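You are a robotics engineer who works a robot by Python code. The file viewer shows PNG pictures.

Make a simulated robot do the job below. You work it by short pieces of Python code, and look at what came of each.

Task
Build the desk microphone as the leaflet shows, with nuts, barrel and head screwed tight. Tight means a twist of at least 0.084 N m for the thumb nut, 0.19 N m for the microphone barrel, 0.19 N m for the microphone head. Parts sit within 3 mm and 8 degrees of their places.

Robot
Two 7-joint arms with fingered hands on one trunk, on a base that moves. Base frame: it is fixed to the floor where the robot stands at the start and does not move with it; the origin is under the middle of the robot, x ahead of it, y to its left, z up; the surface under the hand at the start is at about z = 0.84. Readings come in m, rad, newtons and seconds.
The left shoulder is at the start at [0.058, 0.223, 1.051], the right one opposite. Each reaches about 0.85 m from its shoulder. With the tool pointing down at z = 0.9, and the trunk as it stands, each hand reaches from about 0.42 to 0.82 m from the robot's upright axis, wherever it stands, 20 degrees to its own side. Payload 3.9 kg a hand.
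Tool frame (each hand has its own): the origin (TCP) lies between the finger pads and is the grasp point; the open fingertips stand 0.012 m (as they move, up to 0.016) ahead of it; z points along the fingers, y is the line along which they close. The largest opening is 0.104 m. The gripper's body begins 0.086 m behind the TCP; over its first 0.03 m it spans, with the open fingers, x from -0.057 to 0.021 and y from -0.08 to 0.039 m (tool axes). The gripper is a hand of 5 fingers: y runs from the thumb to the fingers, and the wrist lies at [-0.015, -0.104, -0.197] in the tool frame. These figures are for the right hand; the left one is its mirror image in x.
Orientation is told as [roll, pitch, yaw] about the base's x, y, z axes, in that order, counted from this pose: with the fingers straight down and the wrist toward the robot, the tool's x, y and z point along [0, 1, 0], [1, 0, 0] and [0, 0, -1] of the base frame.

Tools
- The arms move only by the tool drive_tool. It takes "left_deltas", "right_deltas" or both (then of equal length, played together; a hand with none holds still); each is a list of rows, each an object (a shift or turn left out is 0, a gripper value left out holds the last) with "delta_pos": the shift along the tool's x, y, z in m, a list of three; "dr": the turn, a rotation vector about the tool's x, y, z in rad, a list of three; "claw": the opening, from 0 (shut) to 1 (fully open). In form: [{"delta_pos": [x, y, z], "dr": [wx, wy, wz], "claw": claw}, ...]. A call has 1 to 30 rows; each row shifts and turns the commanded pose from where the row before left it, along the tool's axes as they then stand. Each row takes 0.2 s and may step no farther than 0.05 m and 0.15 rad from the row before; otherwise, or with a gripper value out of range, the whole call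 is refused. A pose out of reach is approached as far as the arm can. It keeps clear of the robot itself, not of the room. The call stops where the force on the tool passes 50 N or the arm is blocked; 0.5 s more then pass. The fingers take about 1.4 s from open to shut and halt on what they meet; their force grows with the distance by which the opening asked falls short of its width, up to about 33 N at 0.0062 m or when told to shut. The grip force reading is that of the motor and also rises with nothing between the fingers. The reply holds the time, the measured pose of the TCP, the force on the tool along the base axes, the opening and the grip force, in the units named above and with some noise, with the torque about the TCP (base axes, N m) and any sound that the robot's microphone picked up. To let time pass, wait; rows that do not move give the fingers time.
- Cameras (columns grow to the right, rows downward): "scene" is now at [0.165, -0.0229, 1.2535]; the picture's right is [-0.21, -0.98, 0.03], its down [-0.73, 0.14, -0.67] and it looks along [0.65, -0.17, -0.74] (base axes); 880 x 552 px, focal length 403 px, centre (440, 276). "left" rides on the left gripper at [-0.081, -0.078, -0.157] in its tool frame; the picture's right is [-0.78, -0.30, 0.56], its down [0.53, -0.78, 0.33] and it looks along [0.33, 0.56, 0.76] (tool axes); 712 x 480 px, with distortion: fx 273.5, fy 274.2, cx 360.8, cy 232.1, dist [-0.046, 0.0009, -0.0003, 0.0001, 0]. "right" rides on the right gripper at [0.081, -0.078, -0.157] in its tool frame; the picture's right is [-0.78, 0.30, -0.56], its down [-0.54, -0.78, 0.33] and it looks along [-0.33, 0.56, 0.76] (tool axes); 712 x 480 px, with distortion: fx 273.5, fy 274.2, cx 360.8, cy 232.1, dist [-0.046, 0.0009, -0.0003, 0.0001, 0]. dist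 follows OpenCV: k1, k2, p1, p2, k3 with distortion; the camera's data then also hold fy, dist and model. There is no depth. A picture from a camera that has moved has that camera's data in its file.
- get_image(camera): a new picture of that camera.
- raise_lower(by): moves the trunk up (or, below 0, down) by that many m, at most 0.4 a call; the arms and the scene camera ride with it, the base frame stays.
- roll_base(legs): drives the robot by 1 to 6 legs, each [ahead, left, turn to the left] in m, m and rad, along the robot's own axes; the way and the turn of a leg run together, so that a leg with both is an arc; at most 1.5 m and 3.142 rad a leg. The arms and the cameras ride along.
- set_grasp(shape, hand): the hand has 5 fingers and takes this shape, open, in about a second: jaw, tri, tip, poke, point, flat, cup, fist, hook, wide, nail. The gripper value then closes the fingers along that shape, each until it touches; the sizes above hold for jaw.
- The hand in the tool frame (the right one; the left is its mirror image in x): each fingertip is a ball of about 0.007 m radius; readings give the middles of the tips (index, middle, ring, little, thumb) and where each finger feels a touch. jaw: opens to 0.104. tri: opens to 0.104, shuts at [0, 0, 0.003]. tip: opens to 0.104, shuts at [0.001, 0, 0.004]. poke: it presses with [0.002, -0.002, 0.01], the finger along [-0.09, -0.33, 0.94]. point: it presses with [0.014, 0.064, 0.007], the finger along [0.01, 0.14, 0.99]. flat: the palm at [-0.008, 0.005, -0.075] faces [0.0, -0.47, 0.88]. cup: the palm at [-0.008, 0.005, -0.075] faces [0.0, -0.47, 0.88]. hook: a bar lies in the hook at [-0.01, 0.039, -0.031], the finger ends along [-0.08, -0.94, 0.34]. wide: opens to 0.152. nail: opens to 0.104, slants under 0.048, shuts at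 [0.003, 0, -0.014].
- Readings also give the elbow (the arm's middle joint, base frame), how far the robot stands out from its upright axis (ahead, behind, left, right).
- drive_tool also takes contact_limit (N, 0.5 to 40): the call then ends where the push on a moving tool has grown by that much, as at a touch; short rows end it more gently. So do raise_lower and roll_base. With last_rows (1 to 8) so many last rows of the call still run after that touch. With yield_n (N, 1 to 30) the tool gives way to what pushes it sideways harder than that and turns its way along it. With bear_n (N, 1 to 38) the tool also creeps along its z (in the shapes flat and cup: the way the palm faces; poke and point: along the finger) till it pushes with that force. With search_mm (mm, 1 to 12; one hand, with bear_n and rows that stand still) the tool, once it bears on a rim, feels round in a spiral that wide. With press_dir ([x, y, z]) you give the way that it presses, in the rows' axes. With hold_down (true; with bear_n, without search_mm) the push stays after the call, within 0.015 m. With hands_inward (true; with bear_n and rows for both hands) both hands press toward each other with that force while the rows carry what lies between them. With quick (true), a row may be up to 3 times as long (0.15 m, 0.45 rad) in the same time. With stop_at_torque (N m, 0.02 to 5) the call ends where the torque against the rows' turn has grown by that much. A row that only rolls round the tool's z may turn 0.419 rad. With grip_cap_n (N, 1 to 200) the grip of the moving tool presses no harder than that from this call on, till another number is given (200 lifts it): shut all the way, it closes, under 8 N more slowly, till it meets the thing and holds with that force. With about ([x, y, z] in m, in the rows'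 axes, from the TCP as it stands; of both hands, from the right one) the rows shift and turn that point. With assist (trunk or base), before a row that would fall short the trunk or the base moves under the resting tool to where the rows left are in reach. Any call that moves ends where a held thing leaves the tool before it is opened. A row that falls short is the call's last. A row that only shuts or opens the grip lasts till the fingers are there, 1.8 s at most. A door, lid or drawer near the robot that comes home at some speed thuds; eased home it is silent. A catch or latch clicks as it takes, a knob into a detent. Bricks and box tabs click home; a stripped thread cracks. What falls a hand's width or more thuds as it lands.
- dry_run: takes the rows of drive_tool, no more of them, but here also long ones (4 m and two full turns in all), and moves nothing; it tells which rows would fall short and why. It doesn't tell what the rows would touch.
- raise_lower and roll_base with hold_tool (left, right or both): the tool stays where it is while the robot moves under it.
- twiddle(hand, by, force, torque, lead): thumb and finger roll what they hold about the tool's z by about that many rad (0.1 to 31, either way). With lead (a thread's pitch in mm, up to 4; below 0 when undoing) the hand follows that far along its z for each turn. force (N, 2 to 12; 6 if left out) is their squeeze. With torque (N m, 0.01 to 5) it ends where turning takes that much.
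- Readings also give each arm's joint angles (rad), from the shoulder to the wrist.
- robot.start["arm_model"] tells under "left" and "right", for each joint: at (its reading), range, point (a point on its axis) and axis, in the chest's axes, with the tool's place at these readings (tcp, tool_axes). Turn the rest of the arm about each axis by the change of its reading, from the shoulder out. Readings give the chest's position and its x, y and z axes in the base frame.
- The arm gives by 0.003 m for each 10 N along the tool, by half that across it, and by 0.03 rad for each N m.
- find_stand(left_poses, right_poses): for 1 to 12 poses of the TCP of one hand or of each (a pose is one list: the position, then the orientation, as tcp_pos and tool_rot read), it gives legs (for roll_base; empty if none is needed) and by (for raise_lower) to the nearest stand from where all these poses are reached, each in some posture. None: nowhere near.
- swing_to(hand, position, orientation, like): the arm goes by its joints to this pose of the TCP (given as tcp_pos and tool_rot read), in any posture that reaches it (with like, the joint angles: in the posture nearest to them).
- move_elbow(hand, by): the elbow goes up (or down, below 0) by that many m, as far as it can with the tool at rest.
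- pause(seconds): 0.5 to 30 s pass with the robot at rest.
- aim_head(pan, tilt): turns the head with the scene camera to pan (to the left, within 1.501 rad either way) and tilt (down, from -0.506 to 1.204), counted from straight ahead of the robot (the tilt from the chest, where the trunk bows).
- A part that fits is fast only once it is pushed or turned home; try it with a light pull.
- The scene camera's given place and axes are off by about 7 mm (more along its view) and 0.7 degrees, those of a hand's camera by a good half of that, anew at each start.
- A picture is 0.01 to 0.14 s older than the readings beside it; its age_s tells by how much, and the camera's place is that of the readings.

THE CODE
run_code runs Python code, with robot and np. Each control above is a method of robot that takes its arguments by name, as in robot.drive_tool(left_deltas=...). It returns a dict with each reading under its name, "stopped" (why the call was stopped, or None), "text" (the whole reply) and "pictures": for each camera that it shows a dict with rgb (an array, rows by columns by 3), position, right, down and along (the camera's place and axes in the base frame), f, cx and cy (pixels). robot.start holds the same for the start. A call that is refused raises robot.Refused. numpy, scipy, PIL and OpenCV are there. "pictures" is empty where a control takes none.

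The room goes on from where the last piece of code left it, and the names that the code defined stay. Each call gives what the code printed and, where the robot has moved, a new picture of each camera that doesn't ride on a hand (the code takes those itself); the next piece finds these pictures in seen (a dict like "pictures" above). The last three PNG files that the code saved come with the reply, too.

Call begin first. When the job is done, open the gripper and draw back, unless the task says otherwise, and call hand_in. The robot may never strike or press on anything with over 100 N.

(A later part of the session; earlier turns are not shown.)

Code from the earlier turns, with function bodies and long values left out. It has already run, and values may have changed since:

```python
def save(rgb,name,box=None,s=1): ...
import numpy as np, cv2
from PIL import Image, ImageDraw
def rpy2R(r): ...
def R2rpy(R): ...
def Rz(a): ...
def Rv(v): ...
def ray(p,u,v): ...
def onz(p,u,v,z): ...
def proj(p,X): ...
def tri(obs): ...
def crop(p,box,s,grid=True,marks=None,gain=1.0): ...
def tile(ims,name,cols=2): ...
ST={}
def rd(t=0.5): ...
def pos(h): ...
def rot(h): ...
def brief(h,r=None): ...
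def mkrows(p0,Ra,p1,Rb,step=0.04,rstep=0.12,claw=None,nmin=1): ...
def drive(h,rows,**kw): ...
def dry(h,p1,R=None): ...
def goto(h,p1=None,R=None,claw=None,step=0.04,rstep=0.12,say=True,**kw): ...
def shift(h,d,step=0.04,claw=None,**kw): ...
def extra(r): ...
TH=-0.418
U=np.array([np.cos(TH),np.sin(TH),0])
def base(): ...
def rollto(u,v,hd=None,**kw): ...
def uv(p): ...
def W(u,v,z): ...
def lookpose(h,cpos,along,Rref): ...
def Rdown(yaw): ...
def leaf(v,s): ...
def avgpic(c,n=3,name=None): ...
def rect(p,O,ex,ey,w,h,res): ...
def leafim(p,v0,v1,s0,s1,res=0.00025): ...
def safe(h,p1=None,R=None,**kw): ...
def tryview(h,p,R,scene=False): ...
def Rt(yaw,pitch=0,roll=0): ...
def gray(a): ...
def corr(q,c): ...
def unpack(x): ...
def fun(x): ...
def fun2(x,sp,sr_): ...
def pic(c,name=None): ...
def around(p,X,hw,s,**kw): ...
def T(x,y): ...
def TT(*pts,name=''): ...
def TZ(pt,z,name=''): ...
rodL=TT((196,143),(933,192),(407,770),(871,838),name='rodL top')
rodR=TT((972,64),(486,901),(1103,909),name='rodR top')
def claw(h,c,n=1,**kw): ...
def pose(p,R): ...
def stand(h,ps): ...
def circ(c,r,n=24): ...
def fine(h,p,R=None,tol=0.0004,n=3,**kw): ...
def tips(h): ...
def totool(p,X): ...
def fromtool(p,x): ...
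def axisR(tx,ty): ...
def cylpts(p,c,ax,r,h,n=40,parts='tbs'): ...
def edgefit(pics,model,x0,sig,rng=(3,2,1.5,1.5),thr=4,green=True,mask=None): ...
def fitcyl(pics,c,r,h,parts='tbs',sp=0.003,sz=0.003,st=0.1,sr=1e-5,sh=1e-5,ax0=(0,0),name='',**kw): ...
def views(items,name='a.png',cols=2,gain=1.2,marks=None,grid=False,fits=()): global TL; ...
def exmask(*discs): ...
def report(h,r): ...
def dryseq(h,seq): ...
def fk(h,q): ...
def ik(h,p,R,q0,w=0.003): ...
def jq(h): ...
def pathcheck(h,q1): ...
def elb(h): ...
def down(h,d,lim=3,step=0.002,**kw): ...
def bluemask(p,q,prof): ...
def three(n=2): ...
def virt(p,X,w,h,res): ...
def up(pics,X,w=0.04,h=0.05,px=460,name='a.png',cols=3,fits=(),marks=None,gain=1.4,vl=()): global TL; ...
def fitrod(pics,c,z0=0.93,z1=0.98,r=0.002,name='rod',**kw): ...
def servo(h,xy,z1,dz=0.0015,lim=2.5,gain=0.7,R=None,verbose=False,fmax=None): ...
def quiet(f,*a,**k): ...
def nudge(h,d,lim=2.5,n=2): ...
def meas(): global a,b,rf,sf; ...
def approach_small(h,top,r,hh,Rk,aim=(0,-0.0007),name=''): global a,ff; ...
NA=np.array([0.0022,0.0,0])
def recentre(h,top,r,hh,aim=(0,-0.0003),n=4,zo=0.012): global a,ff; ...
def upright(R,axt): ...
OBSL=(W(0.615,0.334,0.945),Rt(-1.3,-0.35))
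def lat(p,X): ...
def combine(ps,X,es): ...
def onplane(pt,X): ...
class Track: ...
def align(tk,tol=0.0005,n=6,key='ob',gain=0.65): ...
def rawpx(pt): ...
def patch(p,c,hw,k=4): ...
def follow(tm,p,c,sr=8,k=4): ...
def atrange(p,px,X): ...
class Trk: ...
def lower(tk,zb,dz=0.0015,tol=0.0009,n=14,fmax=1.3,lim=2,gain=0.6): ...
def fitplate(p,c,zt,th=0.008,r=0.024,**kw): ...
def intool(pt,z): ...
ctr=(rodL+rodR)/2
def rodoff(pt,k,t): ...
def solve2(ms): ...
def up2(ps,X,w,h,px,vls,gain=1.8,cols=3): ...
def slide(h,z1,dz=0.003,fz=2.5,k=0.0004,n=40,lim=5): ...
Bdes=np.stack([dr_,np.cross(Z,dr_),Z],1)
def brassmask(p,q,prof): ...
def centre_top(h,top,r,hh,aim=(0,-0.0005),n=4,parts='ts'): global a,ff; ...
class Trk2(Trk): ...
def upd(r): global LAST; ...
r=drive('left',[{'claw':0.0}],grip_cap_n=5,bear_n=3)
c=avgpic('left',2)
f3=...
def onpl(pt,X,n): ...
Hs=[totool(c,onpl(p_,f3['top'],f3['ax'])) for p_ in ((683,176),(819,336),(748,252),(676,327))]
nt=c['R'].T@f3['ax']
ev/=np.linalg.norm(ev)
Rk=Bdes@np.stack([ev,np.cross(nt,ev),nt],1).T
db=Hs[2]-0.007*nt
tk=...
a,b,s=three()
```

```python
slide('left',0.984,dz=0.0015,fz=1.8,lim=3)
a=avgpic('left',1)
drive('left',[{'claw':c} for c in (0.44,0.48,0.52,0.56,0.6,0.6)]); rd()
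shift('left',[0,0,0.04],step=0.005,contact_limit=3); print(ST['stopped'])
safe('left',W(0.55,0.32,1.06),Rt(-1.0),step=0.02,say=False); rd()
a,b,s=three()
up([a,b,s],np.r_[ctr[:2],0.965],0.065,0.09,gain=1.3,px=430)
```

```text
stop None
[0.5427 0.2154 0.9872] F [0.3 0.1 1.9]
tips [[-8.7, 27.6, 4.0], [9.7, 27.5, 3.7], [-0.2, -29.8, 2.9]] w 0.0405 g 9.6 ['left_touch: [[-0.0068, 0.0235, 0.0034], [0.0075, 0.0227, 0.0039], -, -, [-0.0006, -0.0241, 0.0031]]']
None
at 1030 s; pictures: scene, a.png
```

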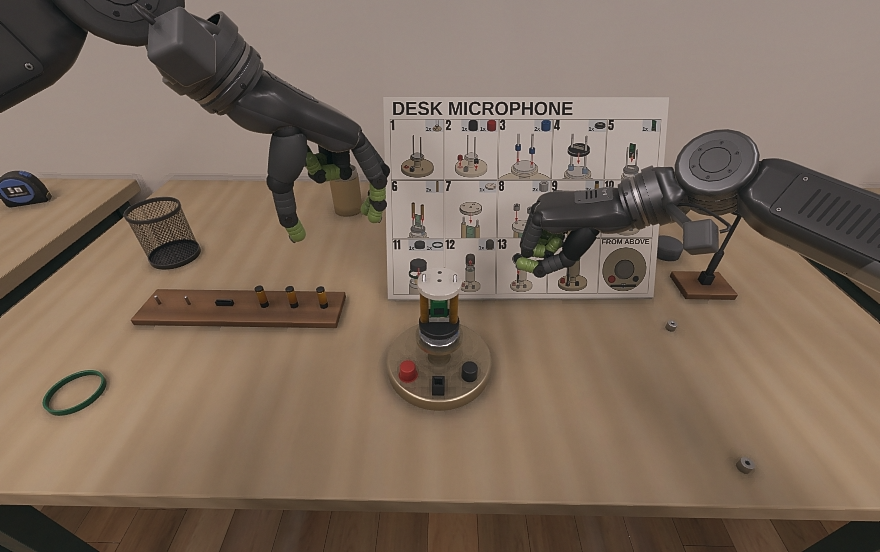

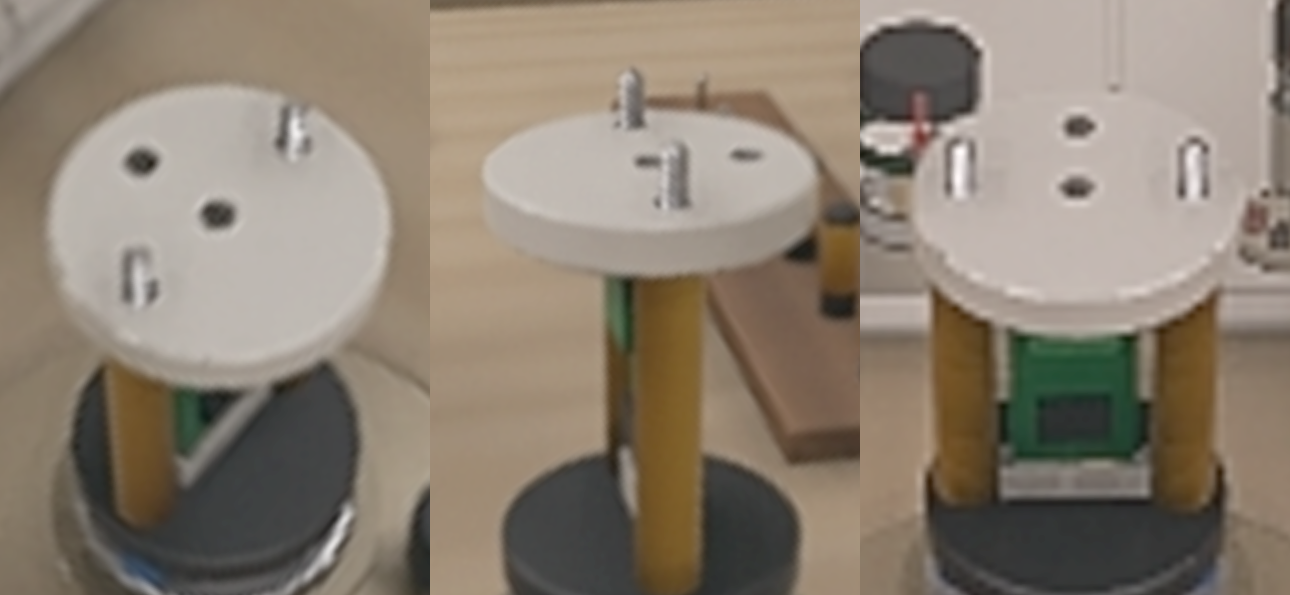

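```python
safe('left',W(0.55,0.434,1.05),OBSL[1],say=False); upd(robot.set_grasp(shape='fist',hand='left'))
safe('right',W(0.53,-0.02,1.0),Rt(0.8,-0.1),say=False); upd(robot.set_grasp(shape='tip',hand='right')); claw('right',0.26)
safe('left',*OBSL,step=0.02,say=False)
s=avgpic('scene',2); n1=onz(s,745,462,0.85); n2=onz(s,671,324,0.85); print(uv(n1),uv(n2))
safe('right',n2+[0,0,0.05]-0.03*U,Rt(1.0),say=False); rd(); a=avgpic('right',2)
safe('right',n2+[0,0,0.04],Rt(0.3),say=False); rd(); b=avgpic('right',2); s=avgpic('scene',2); elb('right')
up([a,b,s],n2-[0,0,0.004],0.035,0.035,gain=1.3,px=400)
```

```text
[ 0.4089 -0.107   0.85  ] [ 0.6113 -0.119   0.85  ]
R t=1041 p [ 0.4846 -0.3423  0.9039] rpy [-0.004 -0.004  0.586] F [-0.1, 0.1, 0.1] T [-0.01, -0.01, 0.01] w 0.0271 g 0.0 | stop: None
  off by 0.0049 m 0.007 rad
elbow [ 0.2402 -0.2953  1.1024] [ 2.033  1.122 -1.894  1.646  1.546 -0.887  0.257]
at 1043 s; pictures: scene, a.png
```

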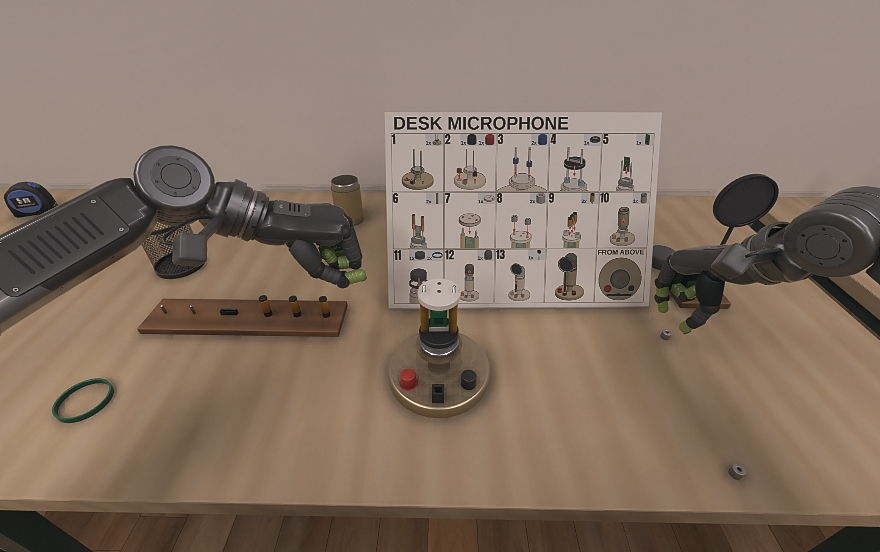

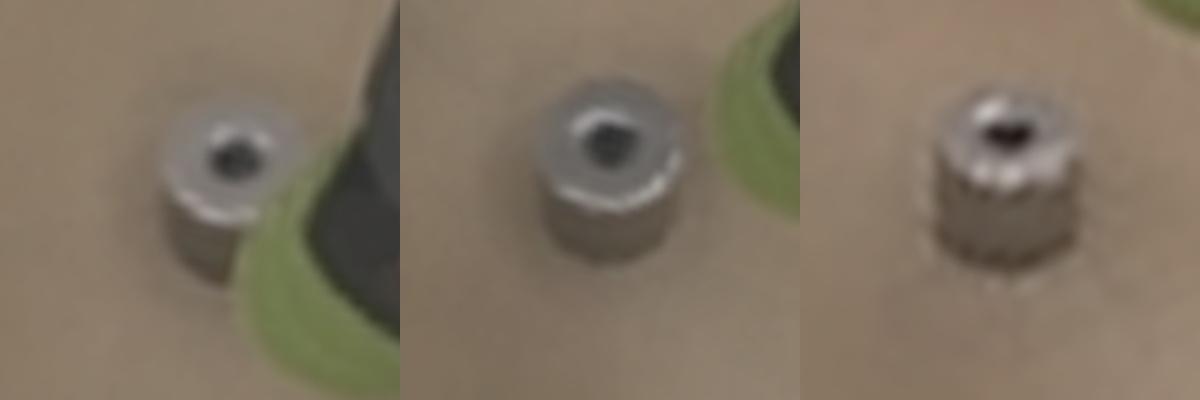

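```python
n2=TT((236,157),(610,141),(1008,133),name='nut2'); nf=fitcyl([a,b,s],n2,0.0064,0.010,sr=0.0005,sh=0.001,st=1e-4,name='nut')
upd(robot.set_grasp(shape='nail',hand='right')); claw('right',0.23); Rk=Rt(0.3)
goto('right',np.r_[n2[:2],0.87]-Rk@NA,Rk,step=0.008,contact_limit=3,say=False); rd()
goto('right',np.r_[n2[:2],0.845]-Rk@NA,Rk,step=0.005,contact_limit=3,say=False)
down('right',0.014,2.5); tips('right')
a=avgpic('right',2)
views([(a,n2,(45,40),6)],marks=[n2]+[fromtool(a,t) for t in ST['right_fingertips']],gain=1.4)
```

```text
nut2 [ 0.6136 -0.1217  0.8504] [0.0004, 0.0003, 0.0003]
nut top [ 0.6114 -0.1204  0.8501] bot [ 0.6114 -0.1204  0.8404] lean(u,v) deg [ 0. -0.] r 0.0045 h 0.0097 {'n': [56, 67, 72], 'inl': 112, 'med': 0.3}
down: [ 0.6155 -0.1242  0.8331] F [ 0.6 -0.2  2.6] w 0.0239 stop: None []
tips [[3.0, 19.0, -14.3], [-8.4, -4.3, -46.8], [2.4, -19.9, -15.3]] w 0.0239 g 0.1 ['right_touch: [[0.0052, 0.0145, -0.0073], -, -, -, -]']
at 1053 s; pictures: scene, a.png
```

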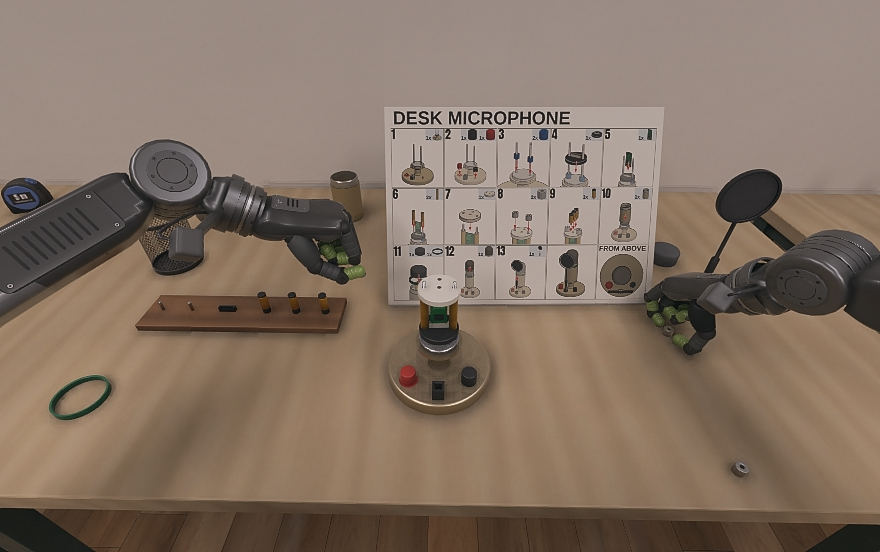

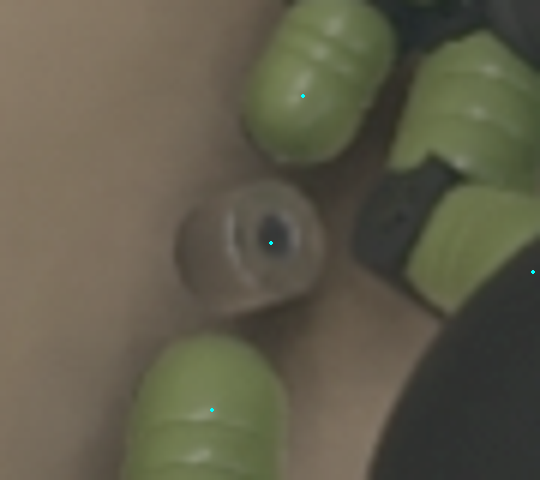

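```python
tm=patch(a,rawpx((262,243)),10); c0=rawpx((262,243)); dd=rawpx((276,234))-c0
def pxtool(p,px,z):
    o,d=ray(p,*px); o=totool(p,o); d=p['R'].T@d; return o+d*(z-o[2])/d[2]
def centre_tpl(h,tm,c0,dd,z,aim,n=4,touch=True):
    global a
    for i in range(n):
        a=avgpic(h,2); c0,mx=follow(tm,a,c0,8); t=pxtool(a,c0+dd,z); print(' in tool',(t*1000).round(1),round(mx,2)); e=t[:2]-np.array(aim)
        if (abs(e[0])<0.0007 and abs(e[1])<0.0012) or i==n-1: break
        nudge(h,[0,0,0.0015]); nudge(h,rot(h)@np.r_[0.65*e,0]); quiet(down,h,0.005,2.5)
    return e
e=centre_tpl('right',tm,c0,dd,-0.0165,(0.003,0))
assert abs(e[0])<0.0015
r=drive('right',[{}]*3,bear_n=3); r=drive('right',[{'claw':0.0}],grip_cap_n=6,bear_n=3); report('right',r); tips('right')
shift('right',[0,0,0.018],step=0.006); print(ST['stopped']); rd(2); tips('right'); c=avgpic('right',2); s=avgpic('scene',2)
up([c,s],fromtool(c,[0.003,0,-0.012]),0.035,0.035,gain=1.5,px=400)
```

```text
in tool [  2.2   0.7 -16.5] 1.0
 in tool [  0.8   2.  -16.5] 0.95
 in tool [  2.1  -0.1 -16.5] 0.88
 in tool [  5.   -2.1 -16.5] 0.87
Traceback (most recent call last):
  File "code126", line 13, in <module>
    assert abs(e[0])<0.0015
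           ^^^^^^^^^^^^^^^^
AssertionError
at 1066 s; pictures: scene
```

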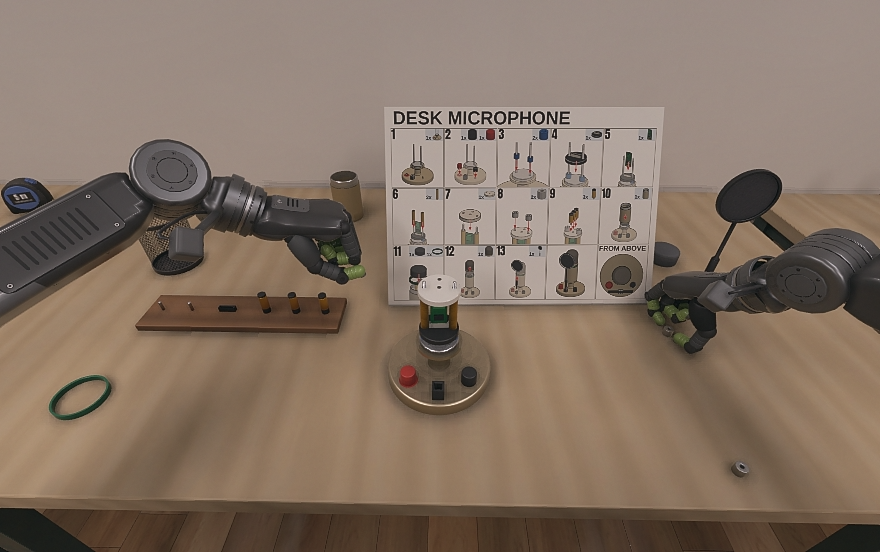

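```python
def centre_tpl(h,tm,c0,dd,z,aim,n=7,tol=(0.0008,0.0013)):
    global a
    for i in range(n):
        a=avgpic(h,2); c0,mx=follow(tm,a,c0,8); t=pxtool(a,c0+dd,z); print(' in tool',(t*1000).round(1),round(mx,2),'Fz',ST[h+'_mean force'][2]); e=t[:2]-np.array(aim)
        if (abs(e[0])<tol[0] and abs(e[1])<tol[1]) or i==n-1: break
        fz=ST[h+'_mean force'][2]
        nudge(h,rot(h)@np.r_[0.6*e,-0.0002*max(0,fz-0.5)],lim=4)
    return e
e=centre_tpl('right',tm,c0,dd,-0.0165,(0.0028,0))
assert abs(e[0])<0.0012
r=drive('right',[{}]*3,bear_n=3); r=drive('right',[{'claw':0.0}],grip_cap_n=6,bear_n=3); report('right',r); tips('right')
shift('right',[0,0,0.018],step=0.006); print(ST['stopped']); rd(2); tips('right'); c=avgpic('right',2); s=avgpic('scene',2)
up([c,s],fromtool(c,[0.003,0,-0.012]),0.035,0.035,gain=1.5,px=400)
```

```text
in tool [  5.   -2.1 -16.5] 0.87 Fz 1.64
 in tool [  2.8  -0.4 -16.5] 0.94 Fz 1.09
None []
at [ 0.6167 -0.1256  0.8341] rpy [-0.005 -0.002 -0.121] F [0.9 0.1 3.3] w 0.0108 g 6.5
tips [[4.2, 10.8, -13.6], [-8.4, -4.3, -46.8], [2.9, -13.8, -15.0]] w 0.0108 g 6.5 ['right_touch: [[0.0046, 0.0115, -0.0087], -, -, -, [0.0038, -0.0069, -0.0142]]']
None
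tips [[4.1, 10.6, -13.9], [-8.4, -1.7, -58.8], [2.2, -12.8, -14.8]] w 0.0077 g 6.2 ['right_touch: [[0.003, 0.0046, -0.0135], -, -, -, [0.0036, -0.0069, -0.0146]]']
at 1073 s; pictures: scene, a.png
```

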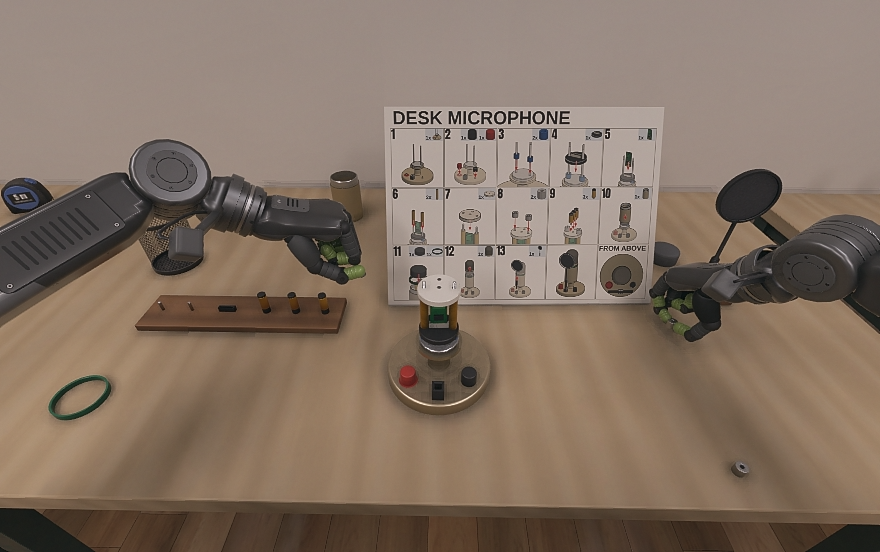

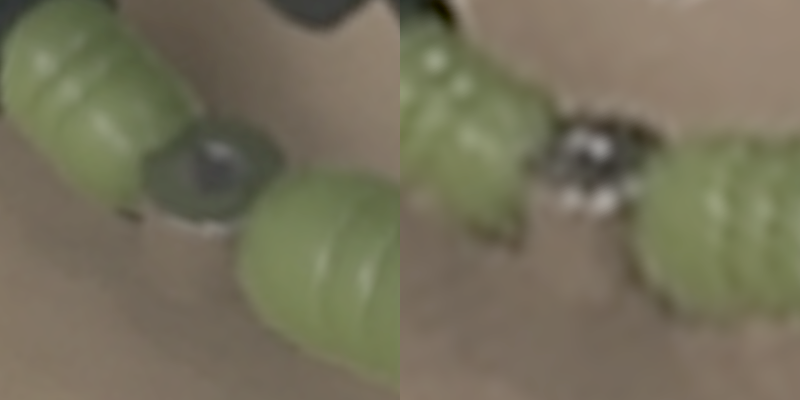

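```python
nb=np.array([0.003,-0.0008,-0.0065]); Rk=Rt(0.2,-0.04)
safe('right',W(0.59,-0.09,0.97),step=0.015,say=False); safe('right',W(0.55,0.08,1.03),Rk,step=0.018,say=False); tips('right')
safe('right',np.r_[rodR[:2],1.02]-Rk@nb,Rk,step=0.015,say=False)
fine('right',np.r_[rodR[:2],1.004]-Rk@nb,Rk,step=0.006,tol=0.001,n=2,contact_limit=3); tips('right')
a,b,s=three()
up([b,a,s],np.r_[rodR[:2],1.0],0.042,0.045,vl=[rodR],gain=1.3)
```

```text
tips [[4.1, 10.6, -13.9], [-8.4, -1.7, -58.8], [2.2, -12.8, -14.8]] w 0.0076 g 6.4 ['right_touch: [[0.0031, 0.005, -0.0135], -, -, -, [0.0031, -0.007, -0.0152]]', "right joints allow a turn about the tool's z of: [2.618, -2.443]"]
R t=1083 p [ 0.58   -0.04    0.9985] rpy [ 0.006 -0.038 -0.224] F [-0.3, 0.1, 0.4] T [-0.01, 0.0, 0.06] w 0.0079 g 6.2 | stop: None
tips [[4.1, 10.6, -13.9], [-8.4, -1.7, -58.8], [2.9, -13.0, -15.0]] w 0.0079 g 6.2 ['right_touch: [[0.0033, 0.0051, -0.0128], -, -, -, [0.0029, -0.0081, -0.0151]]']
at 1083 s; pictures: scene, a.png
```

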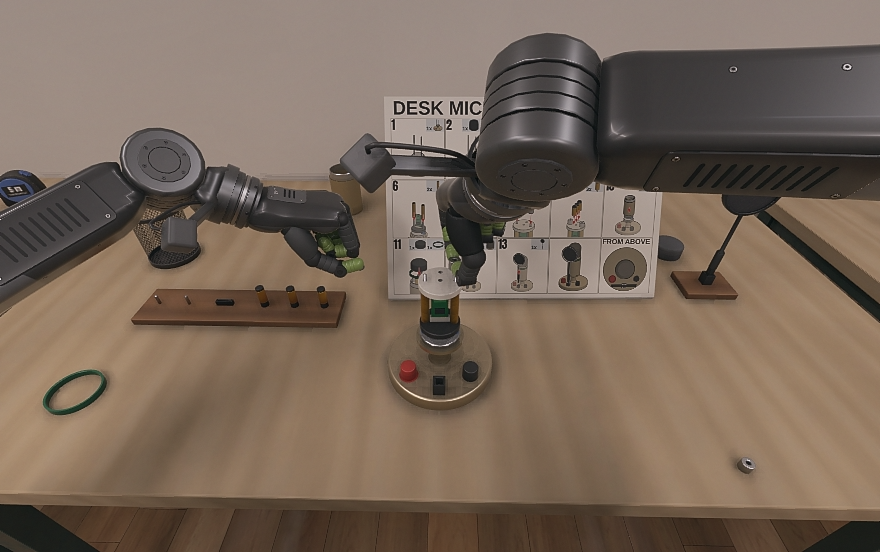

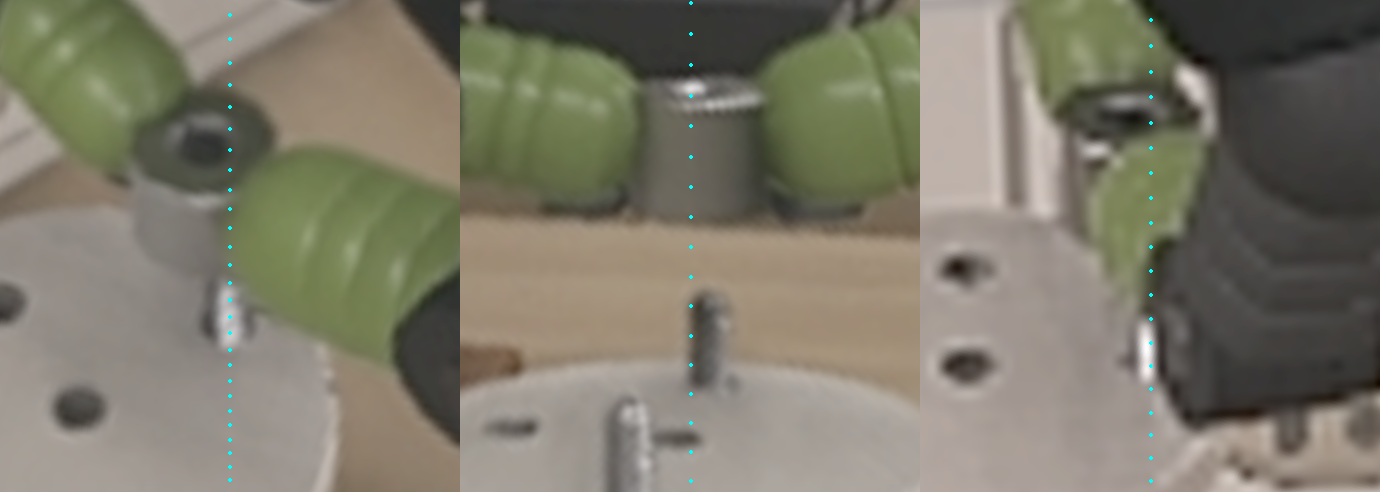

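```python
import inspect
rd(); brief('right'); brief('left')
a,b,s=three()
Image.fromarray(np.asarray(s['rgb'])).save('s.png')
up([b,a,s],rodR*[1,1,0]+[0,0,0.998],0.042,0.05,460)
print(rodR, rodL)
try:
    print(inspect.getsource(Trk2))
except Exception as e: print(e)
```

```text
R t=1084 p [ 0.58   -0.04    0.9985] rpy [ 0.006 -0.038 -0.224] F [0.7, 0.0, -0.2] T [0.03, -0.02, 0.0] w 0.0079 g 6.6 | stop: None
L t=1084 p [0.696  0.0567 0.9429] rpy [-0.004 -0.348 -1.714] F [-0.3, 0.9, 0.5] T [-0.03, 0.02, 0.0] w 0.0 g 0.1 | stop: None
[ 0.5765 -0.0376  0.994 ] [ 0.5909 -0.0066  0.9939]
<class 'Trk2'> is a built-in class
at 1084 s; pictures: scene, s.png, a.png
```

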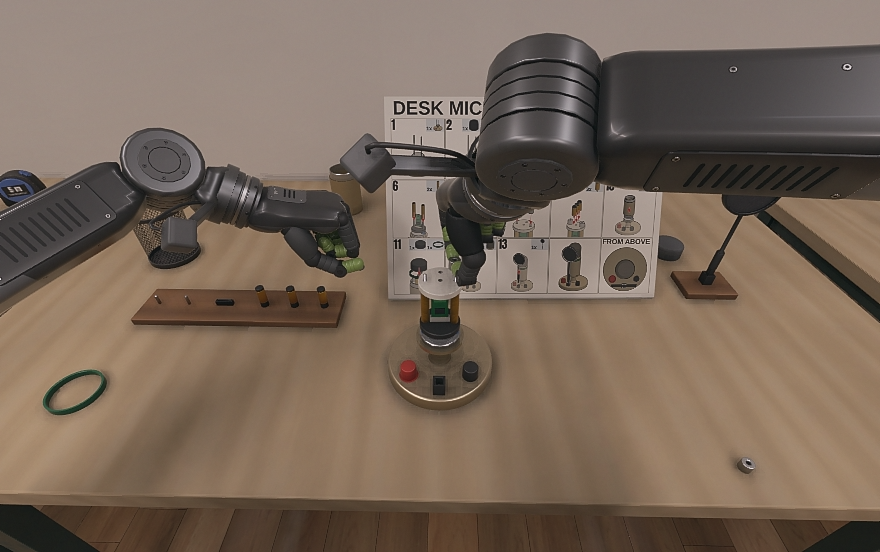

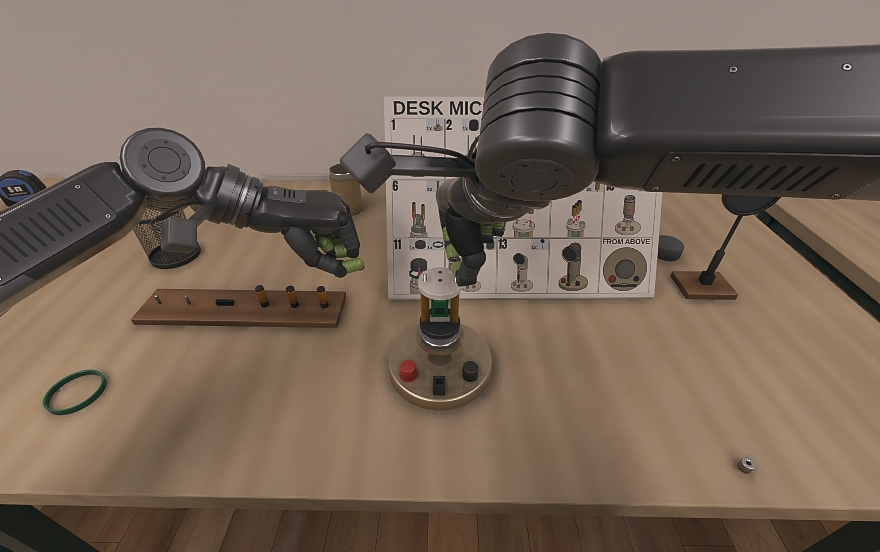

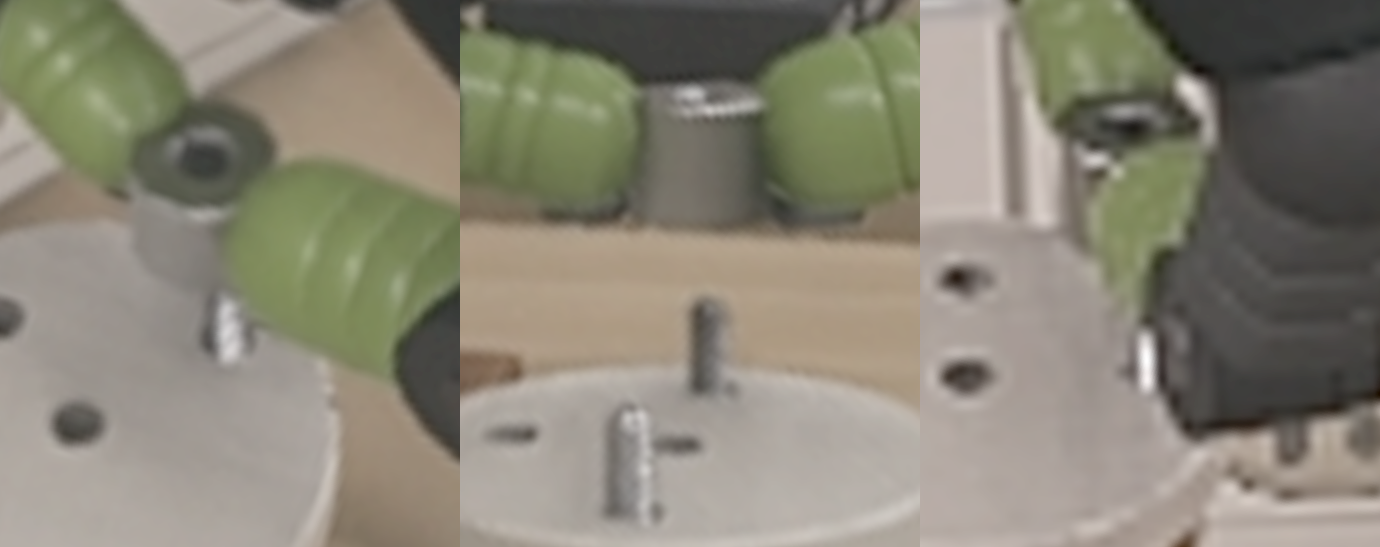

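```python
cb,ab=rawpx((203,165)),rawpx((200,225))
ca,aa=rawpx((700,150)),rawpx((699,212))
rb,rab=rawpx((229,330)),rawpx((229,345))
ra,raa=rawpx((710,345)),rawpx((710,390))
print(cb,ab,ca,aa,rb,rab,ra,raa)
tk=Trk2('right',[(b,cb,6,ab),(a,ca,7,aa)],rodR)
tk.settargets([(b,rawpx((150,400)),9,rab),(a,rawpx((680,400)),8,raa)])
tk.meas(); tk.show()
print(vars(tk).keys())
```

```text
[371.3541 282.7499] [363.8247 285.0511] [394.6274  60.9824] [398.6494  67.6498] [352.0671 293.4312] [350.1968 294.1076] [408.3371  80.6312] [411.1832  85.2314]
off [0.5 2.8] zb 1.0038 [1.0, 1.0] tcp [546.3 198.9 998.5] F [-0.1  0.3 -0.1] w 0.0079
dict_keys(['h', 'c', 'rod', 'zr', 'last', 'rr', 'tg', 'P', 'A', 'Rd', 'ob', 'zb'])
at 1084 s; pictures: a.png
```

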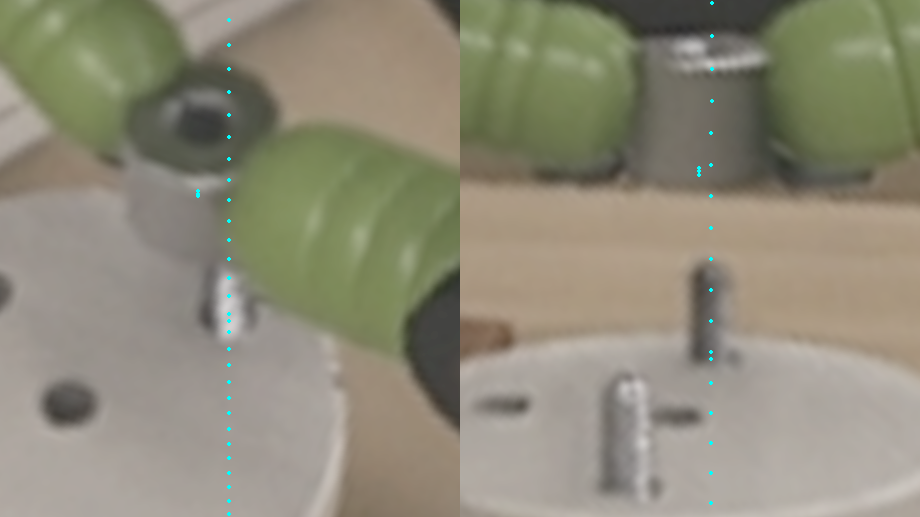

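```python
align(tk,0.0005,6); tk.show()
```

```text
off [-0.2  1.2] zb 1.0028 [1.0, 0.97] tcp [543.8 196.7 996.1] F [-0.3  0.1 -0. ] w 0.0079
off [-0.7  1.6] zb 1.0040 [1.0, 0.91] tcp [546.  196.6 997. ] F [ 0.3 -0.1 -0. ] w 0.0079
off [-0.5 -0.8] zb 1.0041 [0.96, 0.94] tcp [544.6 195.3 999. ] F [ 0.2 -0.1 -0.3] w 0.0076
off [-0.1 -0.4] zb 1.0039 [0.97, 0.96] tcp [544.6 195.3 999.1] F [-0.2 -0.1  0.1] w 0.0077
at 1089 s; pictures: scene, a.png
```

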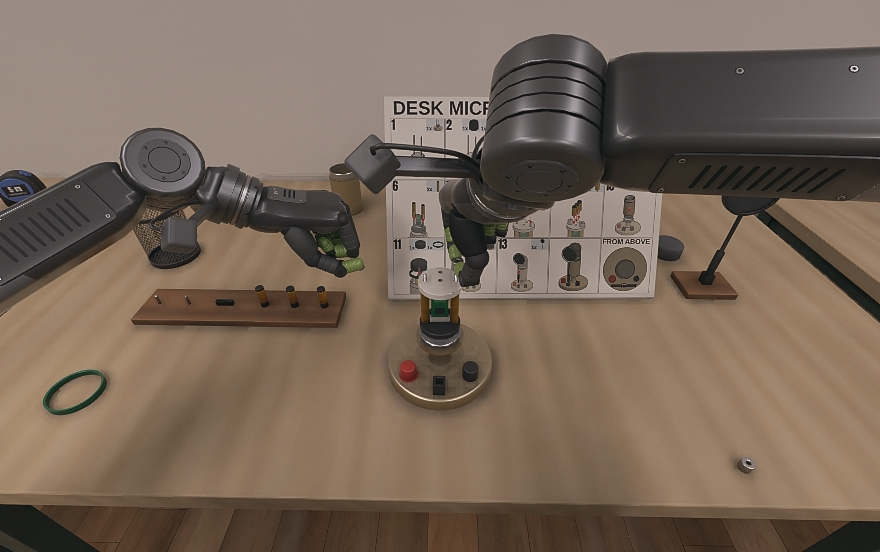

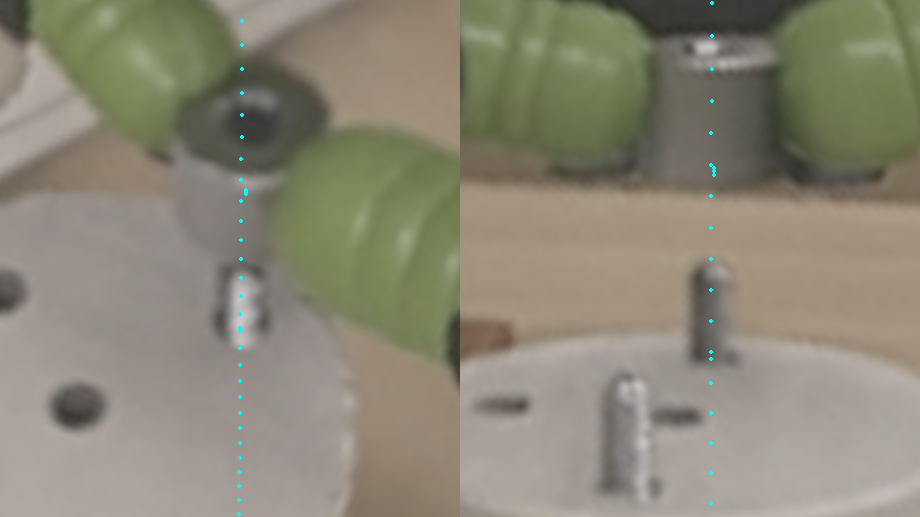

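```python
lower(tk,0.9925,dz=0.0015,tol=0.0009,n=12,fmax=1.2); tk.show()
```

```text
off [-0.2 -0.5] zb 1.0025 [0.97, 0.87] tcp [545.4 194.9 996.3] F [ 0.1 -0.2 -0.4] w 0.0077
off [0.2 0.2] zb 1.0007 [0.97, 0.74] tcp [543.9 196.  994.3] F [-0.3  0.1 -0.4] w 0.0077
off [ 0.7 -0.3] zb 0.9978 [0.97, 0.81] tcp [543.9 195.9 991.6] F [-0.2  0.4 -0.1] w 0.008
off [-0.9  1.2] zb 0.9960 [0.97, 0.83] tcp [543.5 196.6 990.2] F [ 0.3 -0.  -0.2] w 0.008
off [-0.7 -0.2] zb 0.9959 [0.97, 0.81] tcp [542.9 196.6 990.4] F [ 0.1 -0.3  0.2] w 0.008
off [0.2 0.3] zb 0.9955 [0.97, 0.71] tcp [544.6 195.6 991.4] F [ 0.3 -0.4 -0.2] w 0.008
off [ 0.7 -0.3] zb 0.9934 [0.97, 0.86] tcp [545.1 196.2 988.5] F [-0.1  0.3 -0.4] w 0.008
off [-0.2 -0.5] zb 0.9933 [0.97, 0.82] tcp [544.5 195.6 988.2] F [ 0.1  0.4 -0.4] w 0.008
  target match 0.65
off [ 0.3 -1.4] zb 0.9911 [0.95, 0.78] tcp [543.4 195.3 986.1] F [ 0.1 -0.2 -0.2] w 0.0078
end None
at 1101 s; pictures: scene, a.png
```

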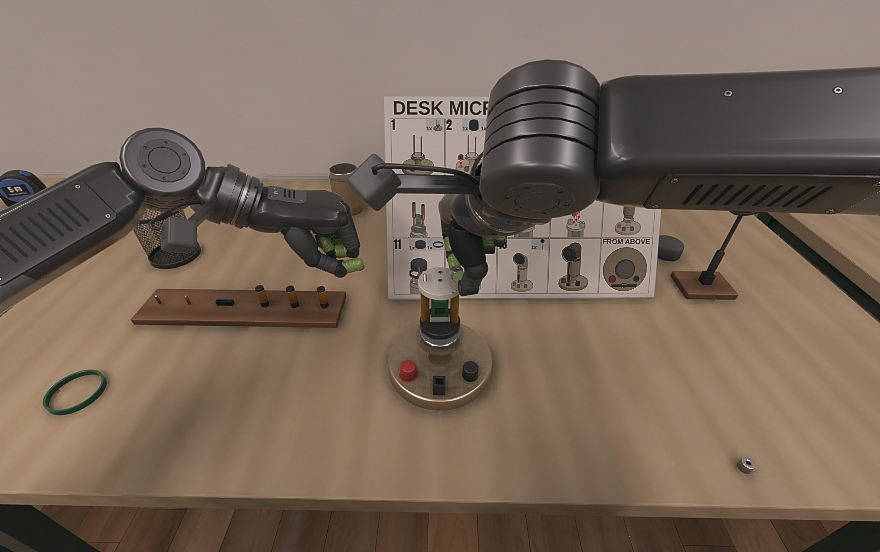

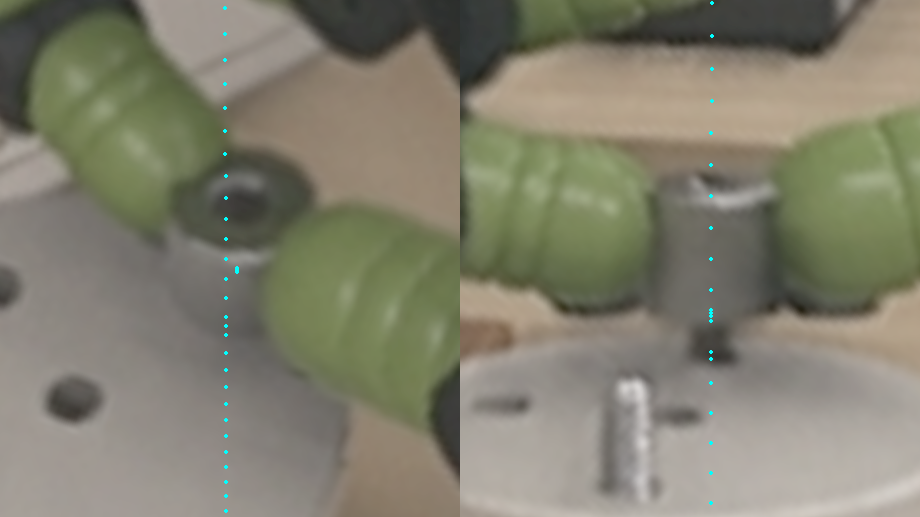

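```python
for i in range(4):
    st=nudge('right',[0,0,-0.001],lim=1.5); tk.meas()
    if st or ST['right_mean force'][2]>0.9: print(st); break
tk.show()
```

```text
target match 0.52
off [ 0.3 -0.3] zb 0.9901 [0.96, 0.85] tcp [544.9 195.4 984.2] F [ 0.  -0.3 -0.3] w 0.0079
  target match 0.45
off [ 0.4 -1. ] zb 0.9898 [0.95, 0.83] tcp [545.1 195.  983.9] F [-0.5 -0.1 -0.2] w 0.0079
  target match 0.37
off [ 0.3 -0.7] zb 0.9885 [0.94, 0.78] tcp [543.9 196.6 984.3] F [-0.2  1.1  0.3] w 0.0079
stopped in row 2 (right hand): the force on the tool changed by as much as was asked; the commanded pose now lies on the row's line, as far along as the tool got
at 1105 s; pictures: scene, a.png
```

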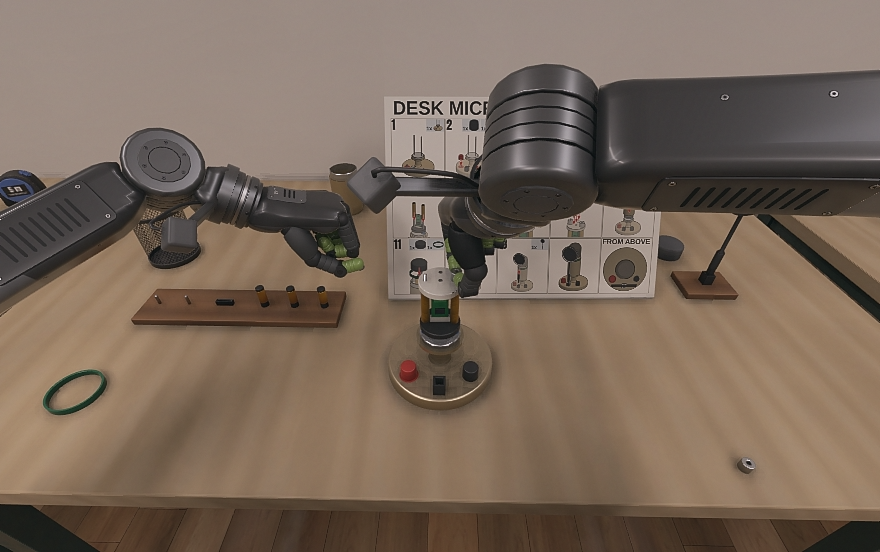

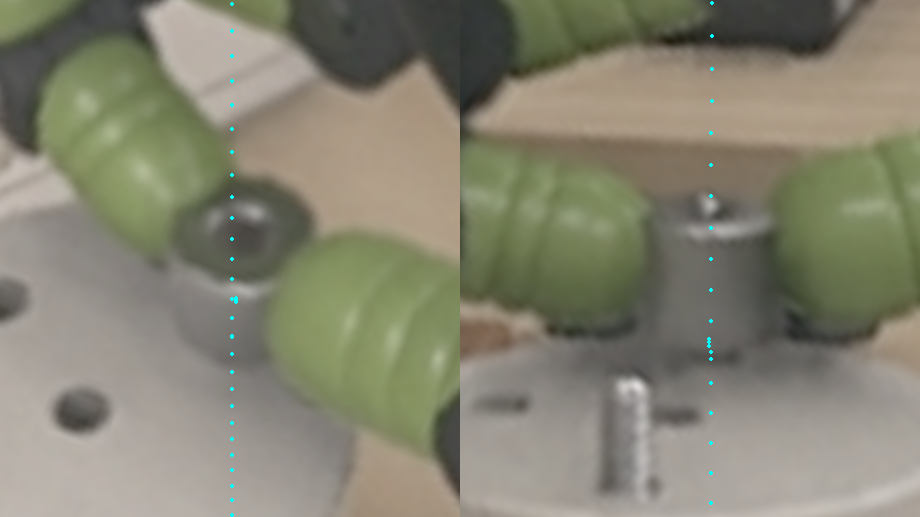

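```python
r=drive('right',[{}]*6,bear_n=2); report('right',r); print(r['text'][:1500])
tk.meas(); tk.show()
```

```text
None []
at [0.5447 0.1972 0.9825] rpy [ 0.006 -0.038 -0.224] F [-0.5  1.   1.3] w 0.0079 g 5.6
time: 1106.7
left_tcp_pos: [0.696, 0.0569, 0.9428]
left_tool_rot: [-0.004, -0.348, -1.714]
left_contact_force: [-0.1, -0.6, -0.2]
left_mean force: [0.28, 0.06, -0.07]
left_ft_torque: [0.02, -0.01, -0.03]
left_grip_width: 0.0
left_finger_force: 0.1
left_shape: fist
left_fingertips: [[-0.0048, -0.0043, -0.0578], [0.0095, -0.0068, -0.0584], [0.0254, -0.0096, -0.0628], [0.0368, -0.0093, -0.067], [-0.019, 0.0187, -0.018]]
left_joint angles: [1.684, 0.787, -1.323, 1.442, 2.159, -1.0, -0.798]
left_elbow: [0.5696, 0.4648, 1.0359]
right_tcp_pos: [0.5779, -0.0409, 0.9825]
right_tool_rot: [0.006, -0.038, -0.224]
right_contact_force: [0.0, 0.5, 1.6]
right_mean force: [0.14, 0.93, 1.79]
right_ft_torque: [-0.01, 0.01, -0.01]
right_grip_width: 0.0079
right_finger_force: 6.0
right_shape: nail
right_fingertips: [[0.0038, 0.0095, -0.0141], [-0.0084, -0.0017, -0.0588], [-0.0243, -0.0042, -0.0652], [-0.0374, -0.0063, -0.0711], [0.0034, -0.0127, -0.0151]]
right_touch: [[0.0026, 0.0043, -0.0125], -, -, -, [0.0029, -0.0068, -0.0144]]
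right_joint angles: [2.276, 0.459, -1.772, 1.881, 1.375, -1.237, 1.312]
right_elbow: [0.2723, -0.2672, 1.196]
right joints allow a turn about the tool's z of: [2.443, -2.793]
trunk travel left (down, up): [-0.171, 0.22]
robot x, y, heading: [0.1132, 0.1869, -0.414]
stands out: [0.644, 0.425, 0.516, 0.415]
chest position: [0.1344, 0.1758, 1.0535]
chest axes: [[0.9024, -0.3941, -0.1745], [0.4001, 0.9165, -0.0009], [0.1602, -0.069, 0.9847]]
head pan, tilt: [-0.002, 0.497]
  target match 0.36
off [ 0.  -0.8] zb 0.9885 [0.93, 0.84] tcp [544.7 197.2 982.5] F [-0.5  1.   1.3] w 0.0079
at 1107 s; pictures: scene, a.png
```

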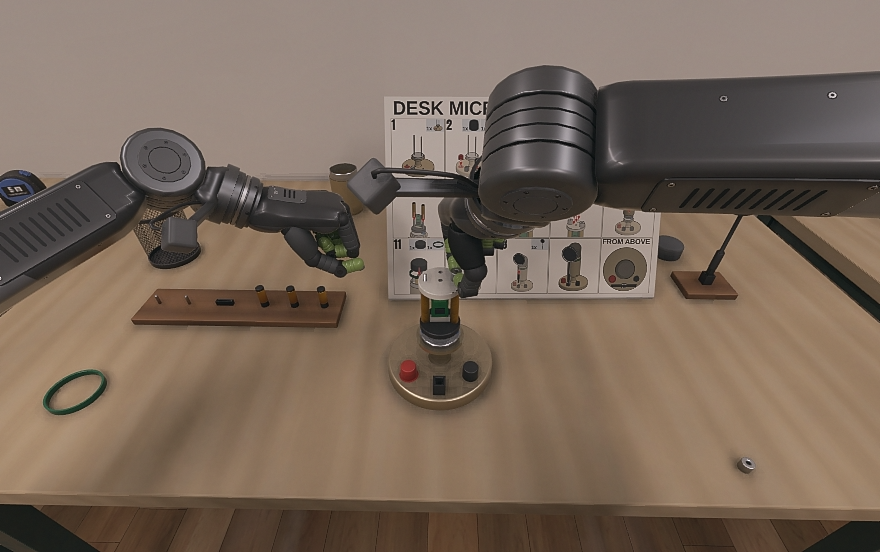

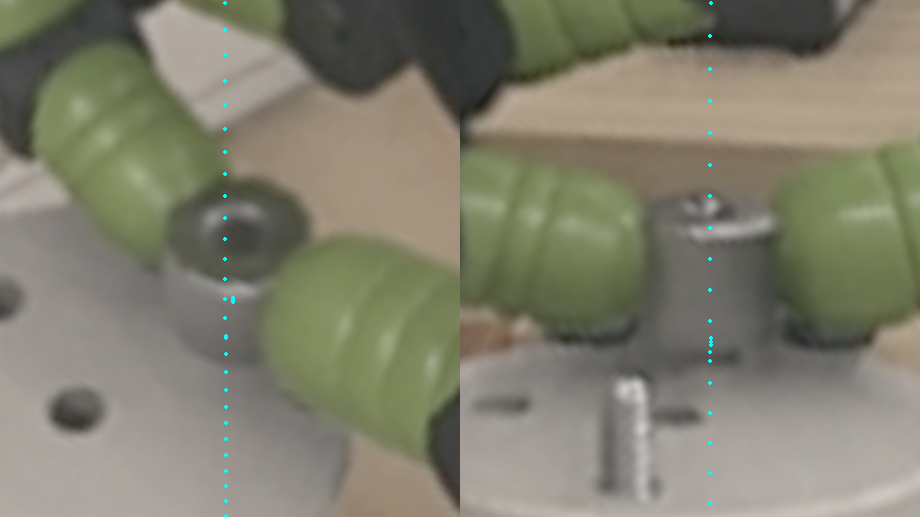

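```python
r=upd(robot.twiddle(hand='right',by=3.2,force=6,torque=0.05,lead=0.7)); report('right',r); print(r['text'].split('\n')[-3:]); print(r['text'][:300])
a,b,s=three(); up([b,a,s],rodR*[1,1,0]+[0,0,0.992],0.042,0.05,460)
```

```text
None ['fingers rolled: 3.176', 'strokes: 6']
at [0.5452 0.1964 0.9818] rpy [ 0.006 -0.038 -0.224] F [ 0.3 -0.1  0.1] w 0.0167 g 0.0
['head pan, tilt: [-0.002, 0.497]', 'fingers rolled: 3.176', 'strokes: 6']
time: 1119.9
left_tcp_pos: [0.696, 0.0567, 0.943]
left_tool_rot: [-0.004, -0.348, -1.714]
left_contact_force: [-0.2, 1.0, 0.0]
left_ft_torque: [-0.04, 0.0, 0.01]
left_grip_width: 0.0
left_finger_force: 0.0
left_shape: fist
left_fingertips: [[-0.0048, -0.0043, -0.0578], [0.0095, -0.0068, -0.0584], [0
at 1120 s; pictures: scene, a.png
```

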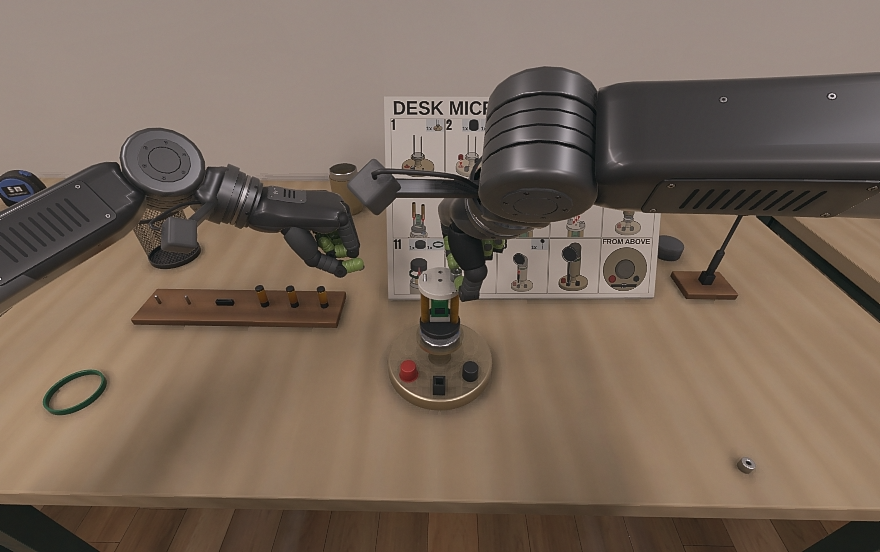

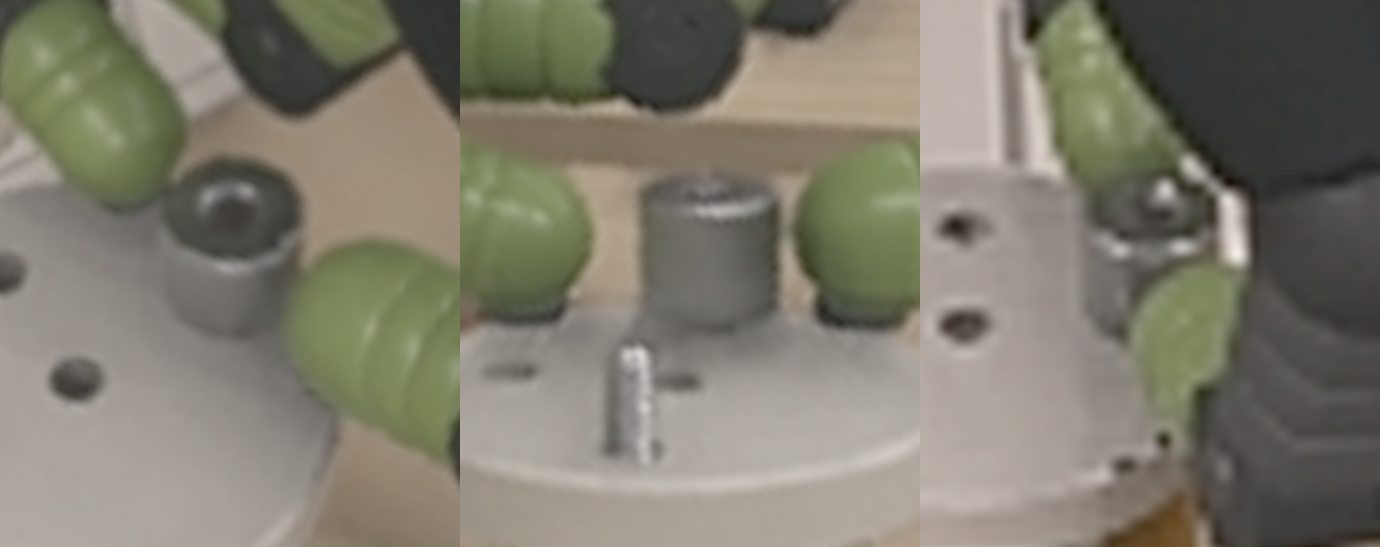

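```python
nudge('right',[0,0,0.0015],lim=3); print(uv(pos('right')))
r=upd(robot.twiddle(hand='right',by=12,force=6,torque=0.04,lead=0.7)); report('right',r)
a,b,s=three(); up([b,a,s],rodR*[1,1,0]+[0,0,0.992],0.042,0.05,460)
```

```text
[0.5437 0.1969 0.9825]
None ['fingers rolled: 12.025', 'strokes: 20']
at [0.5439 0.1959 0.9822] rpy [ 0.006 -0.038 -0.224] F [-0.2  0.1 -0.5] w 0.0173 g 0.1
at 1164 s; pictures: scene, a.png
```

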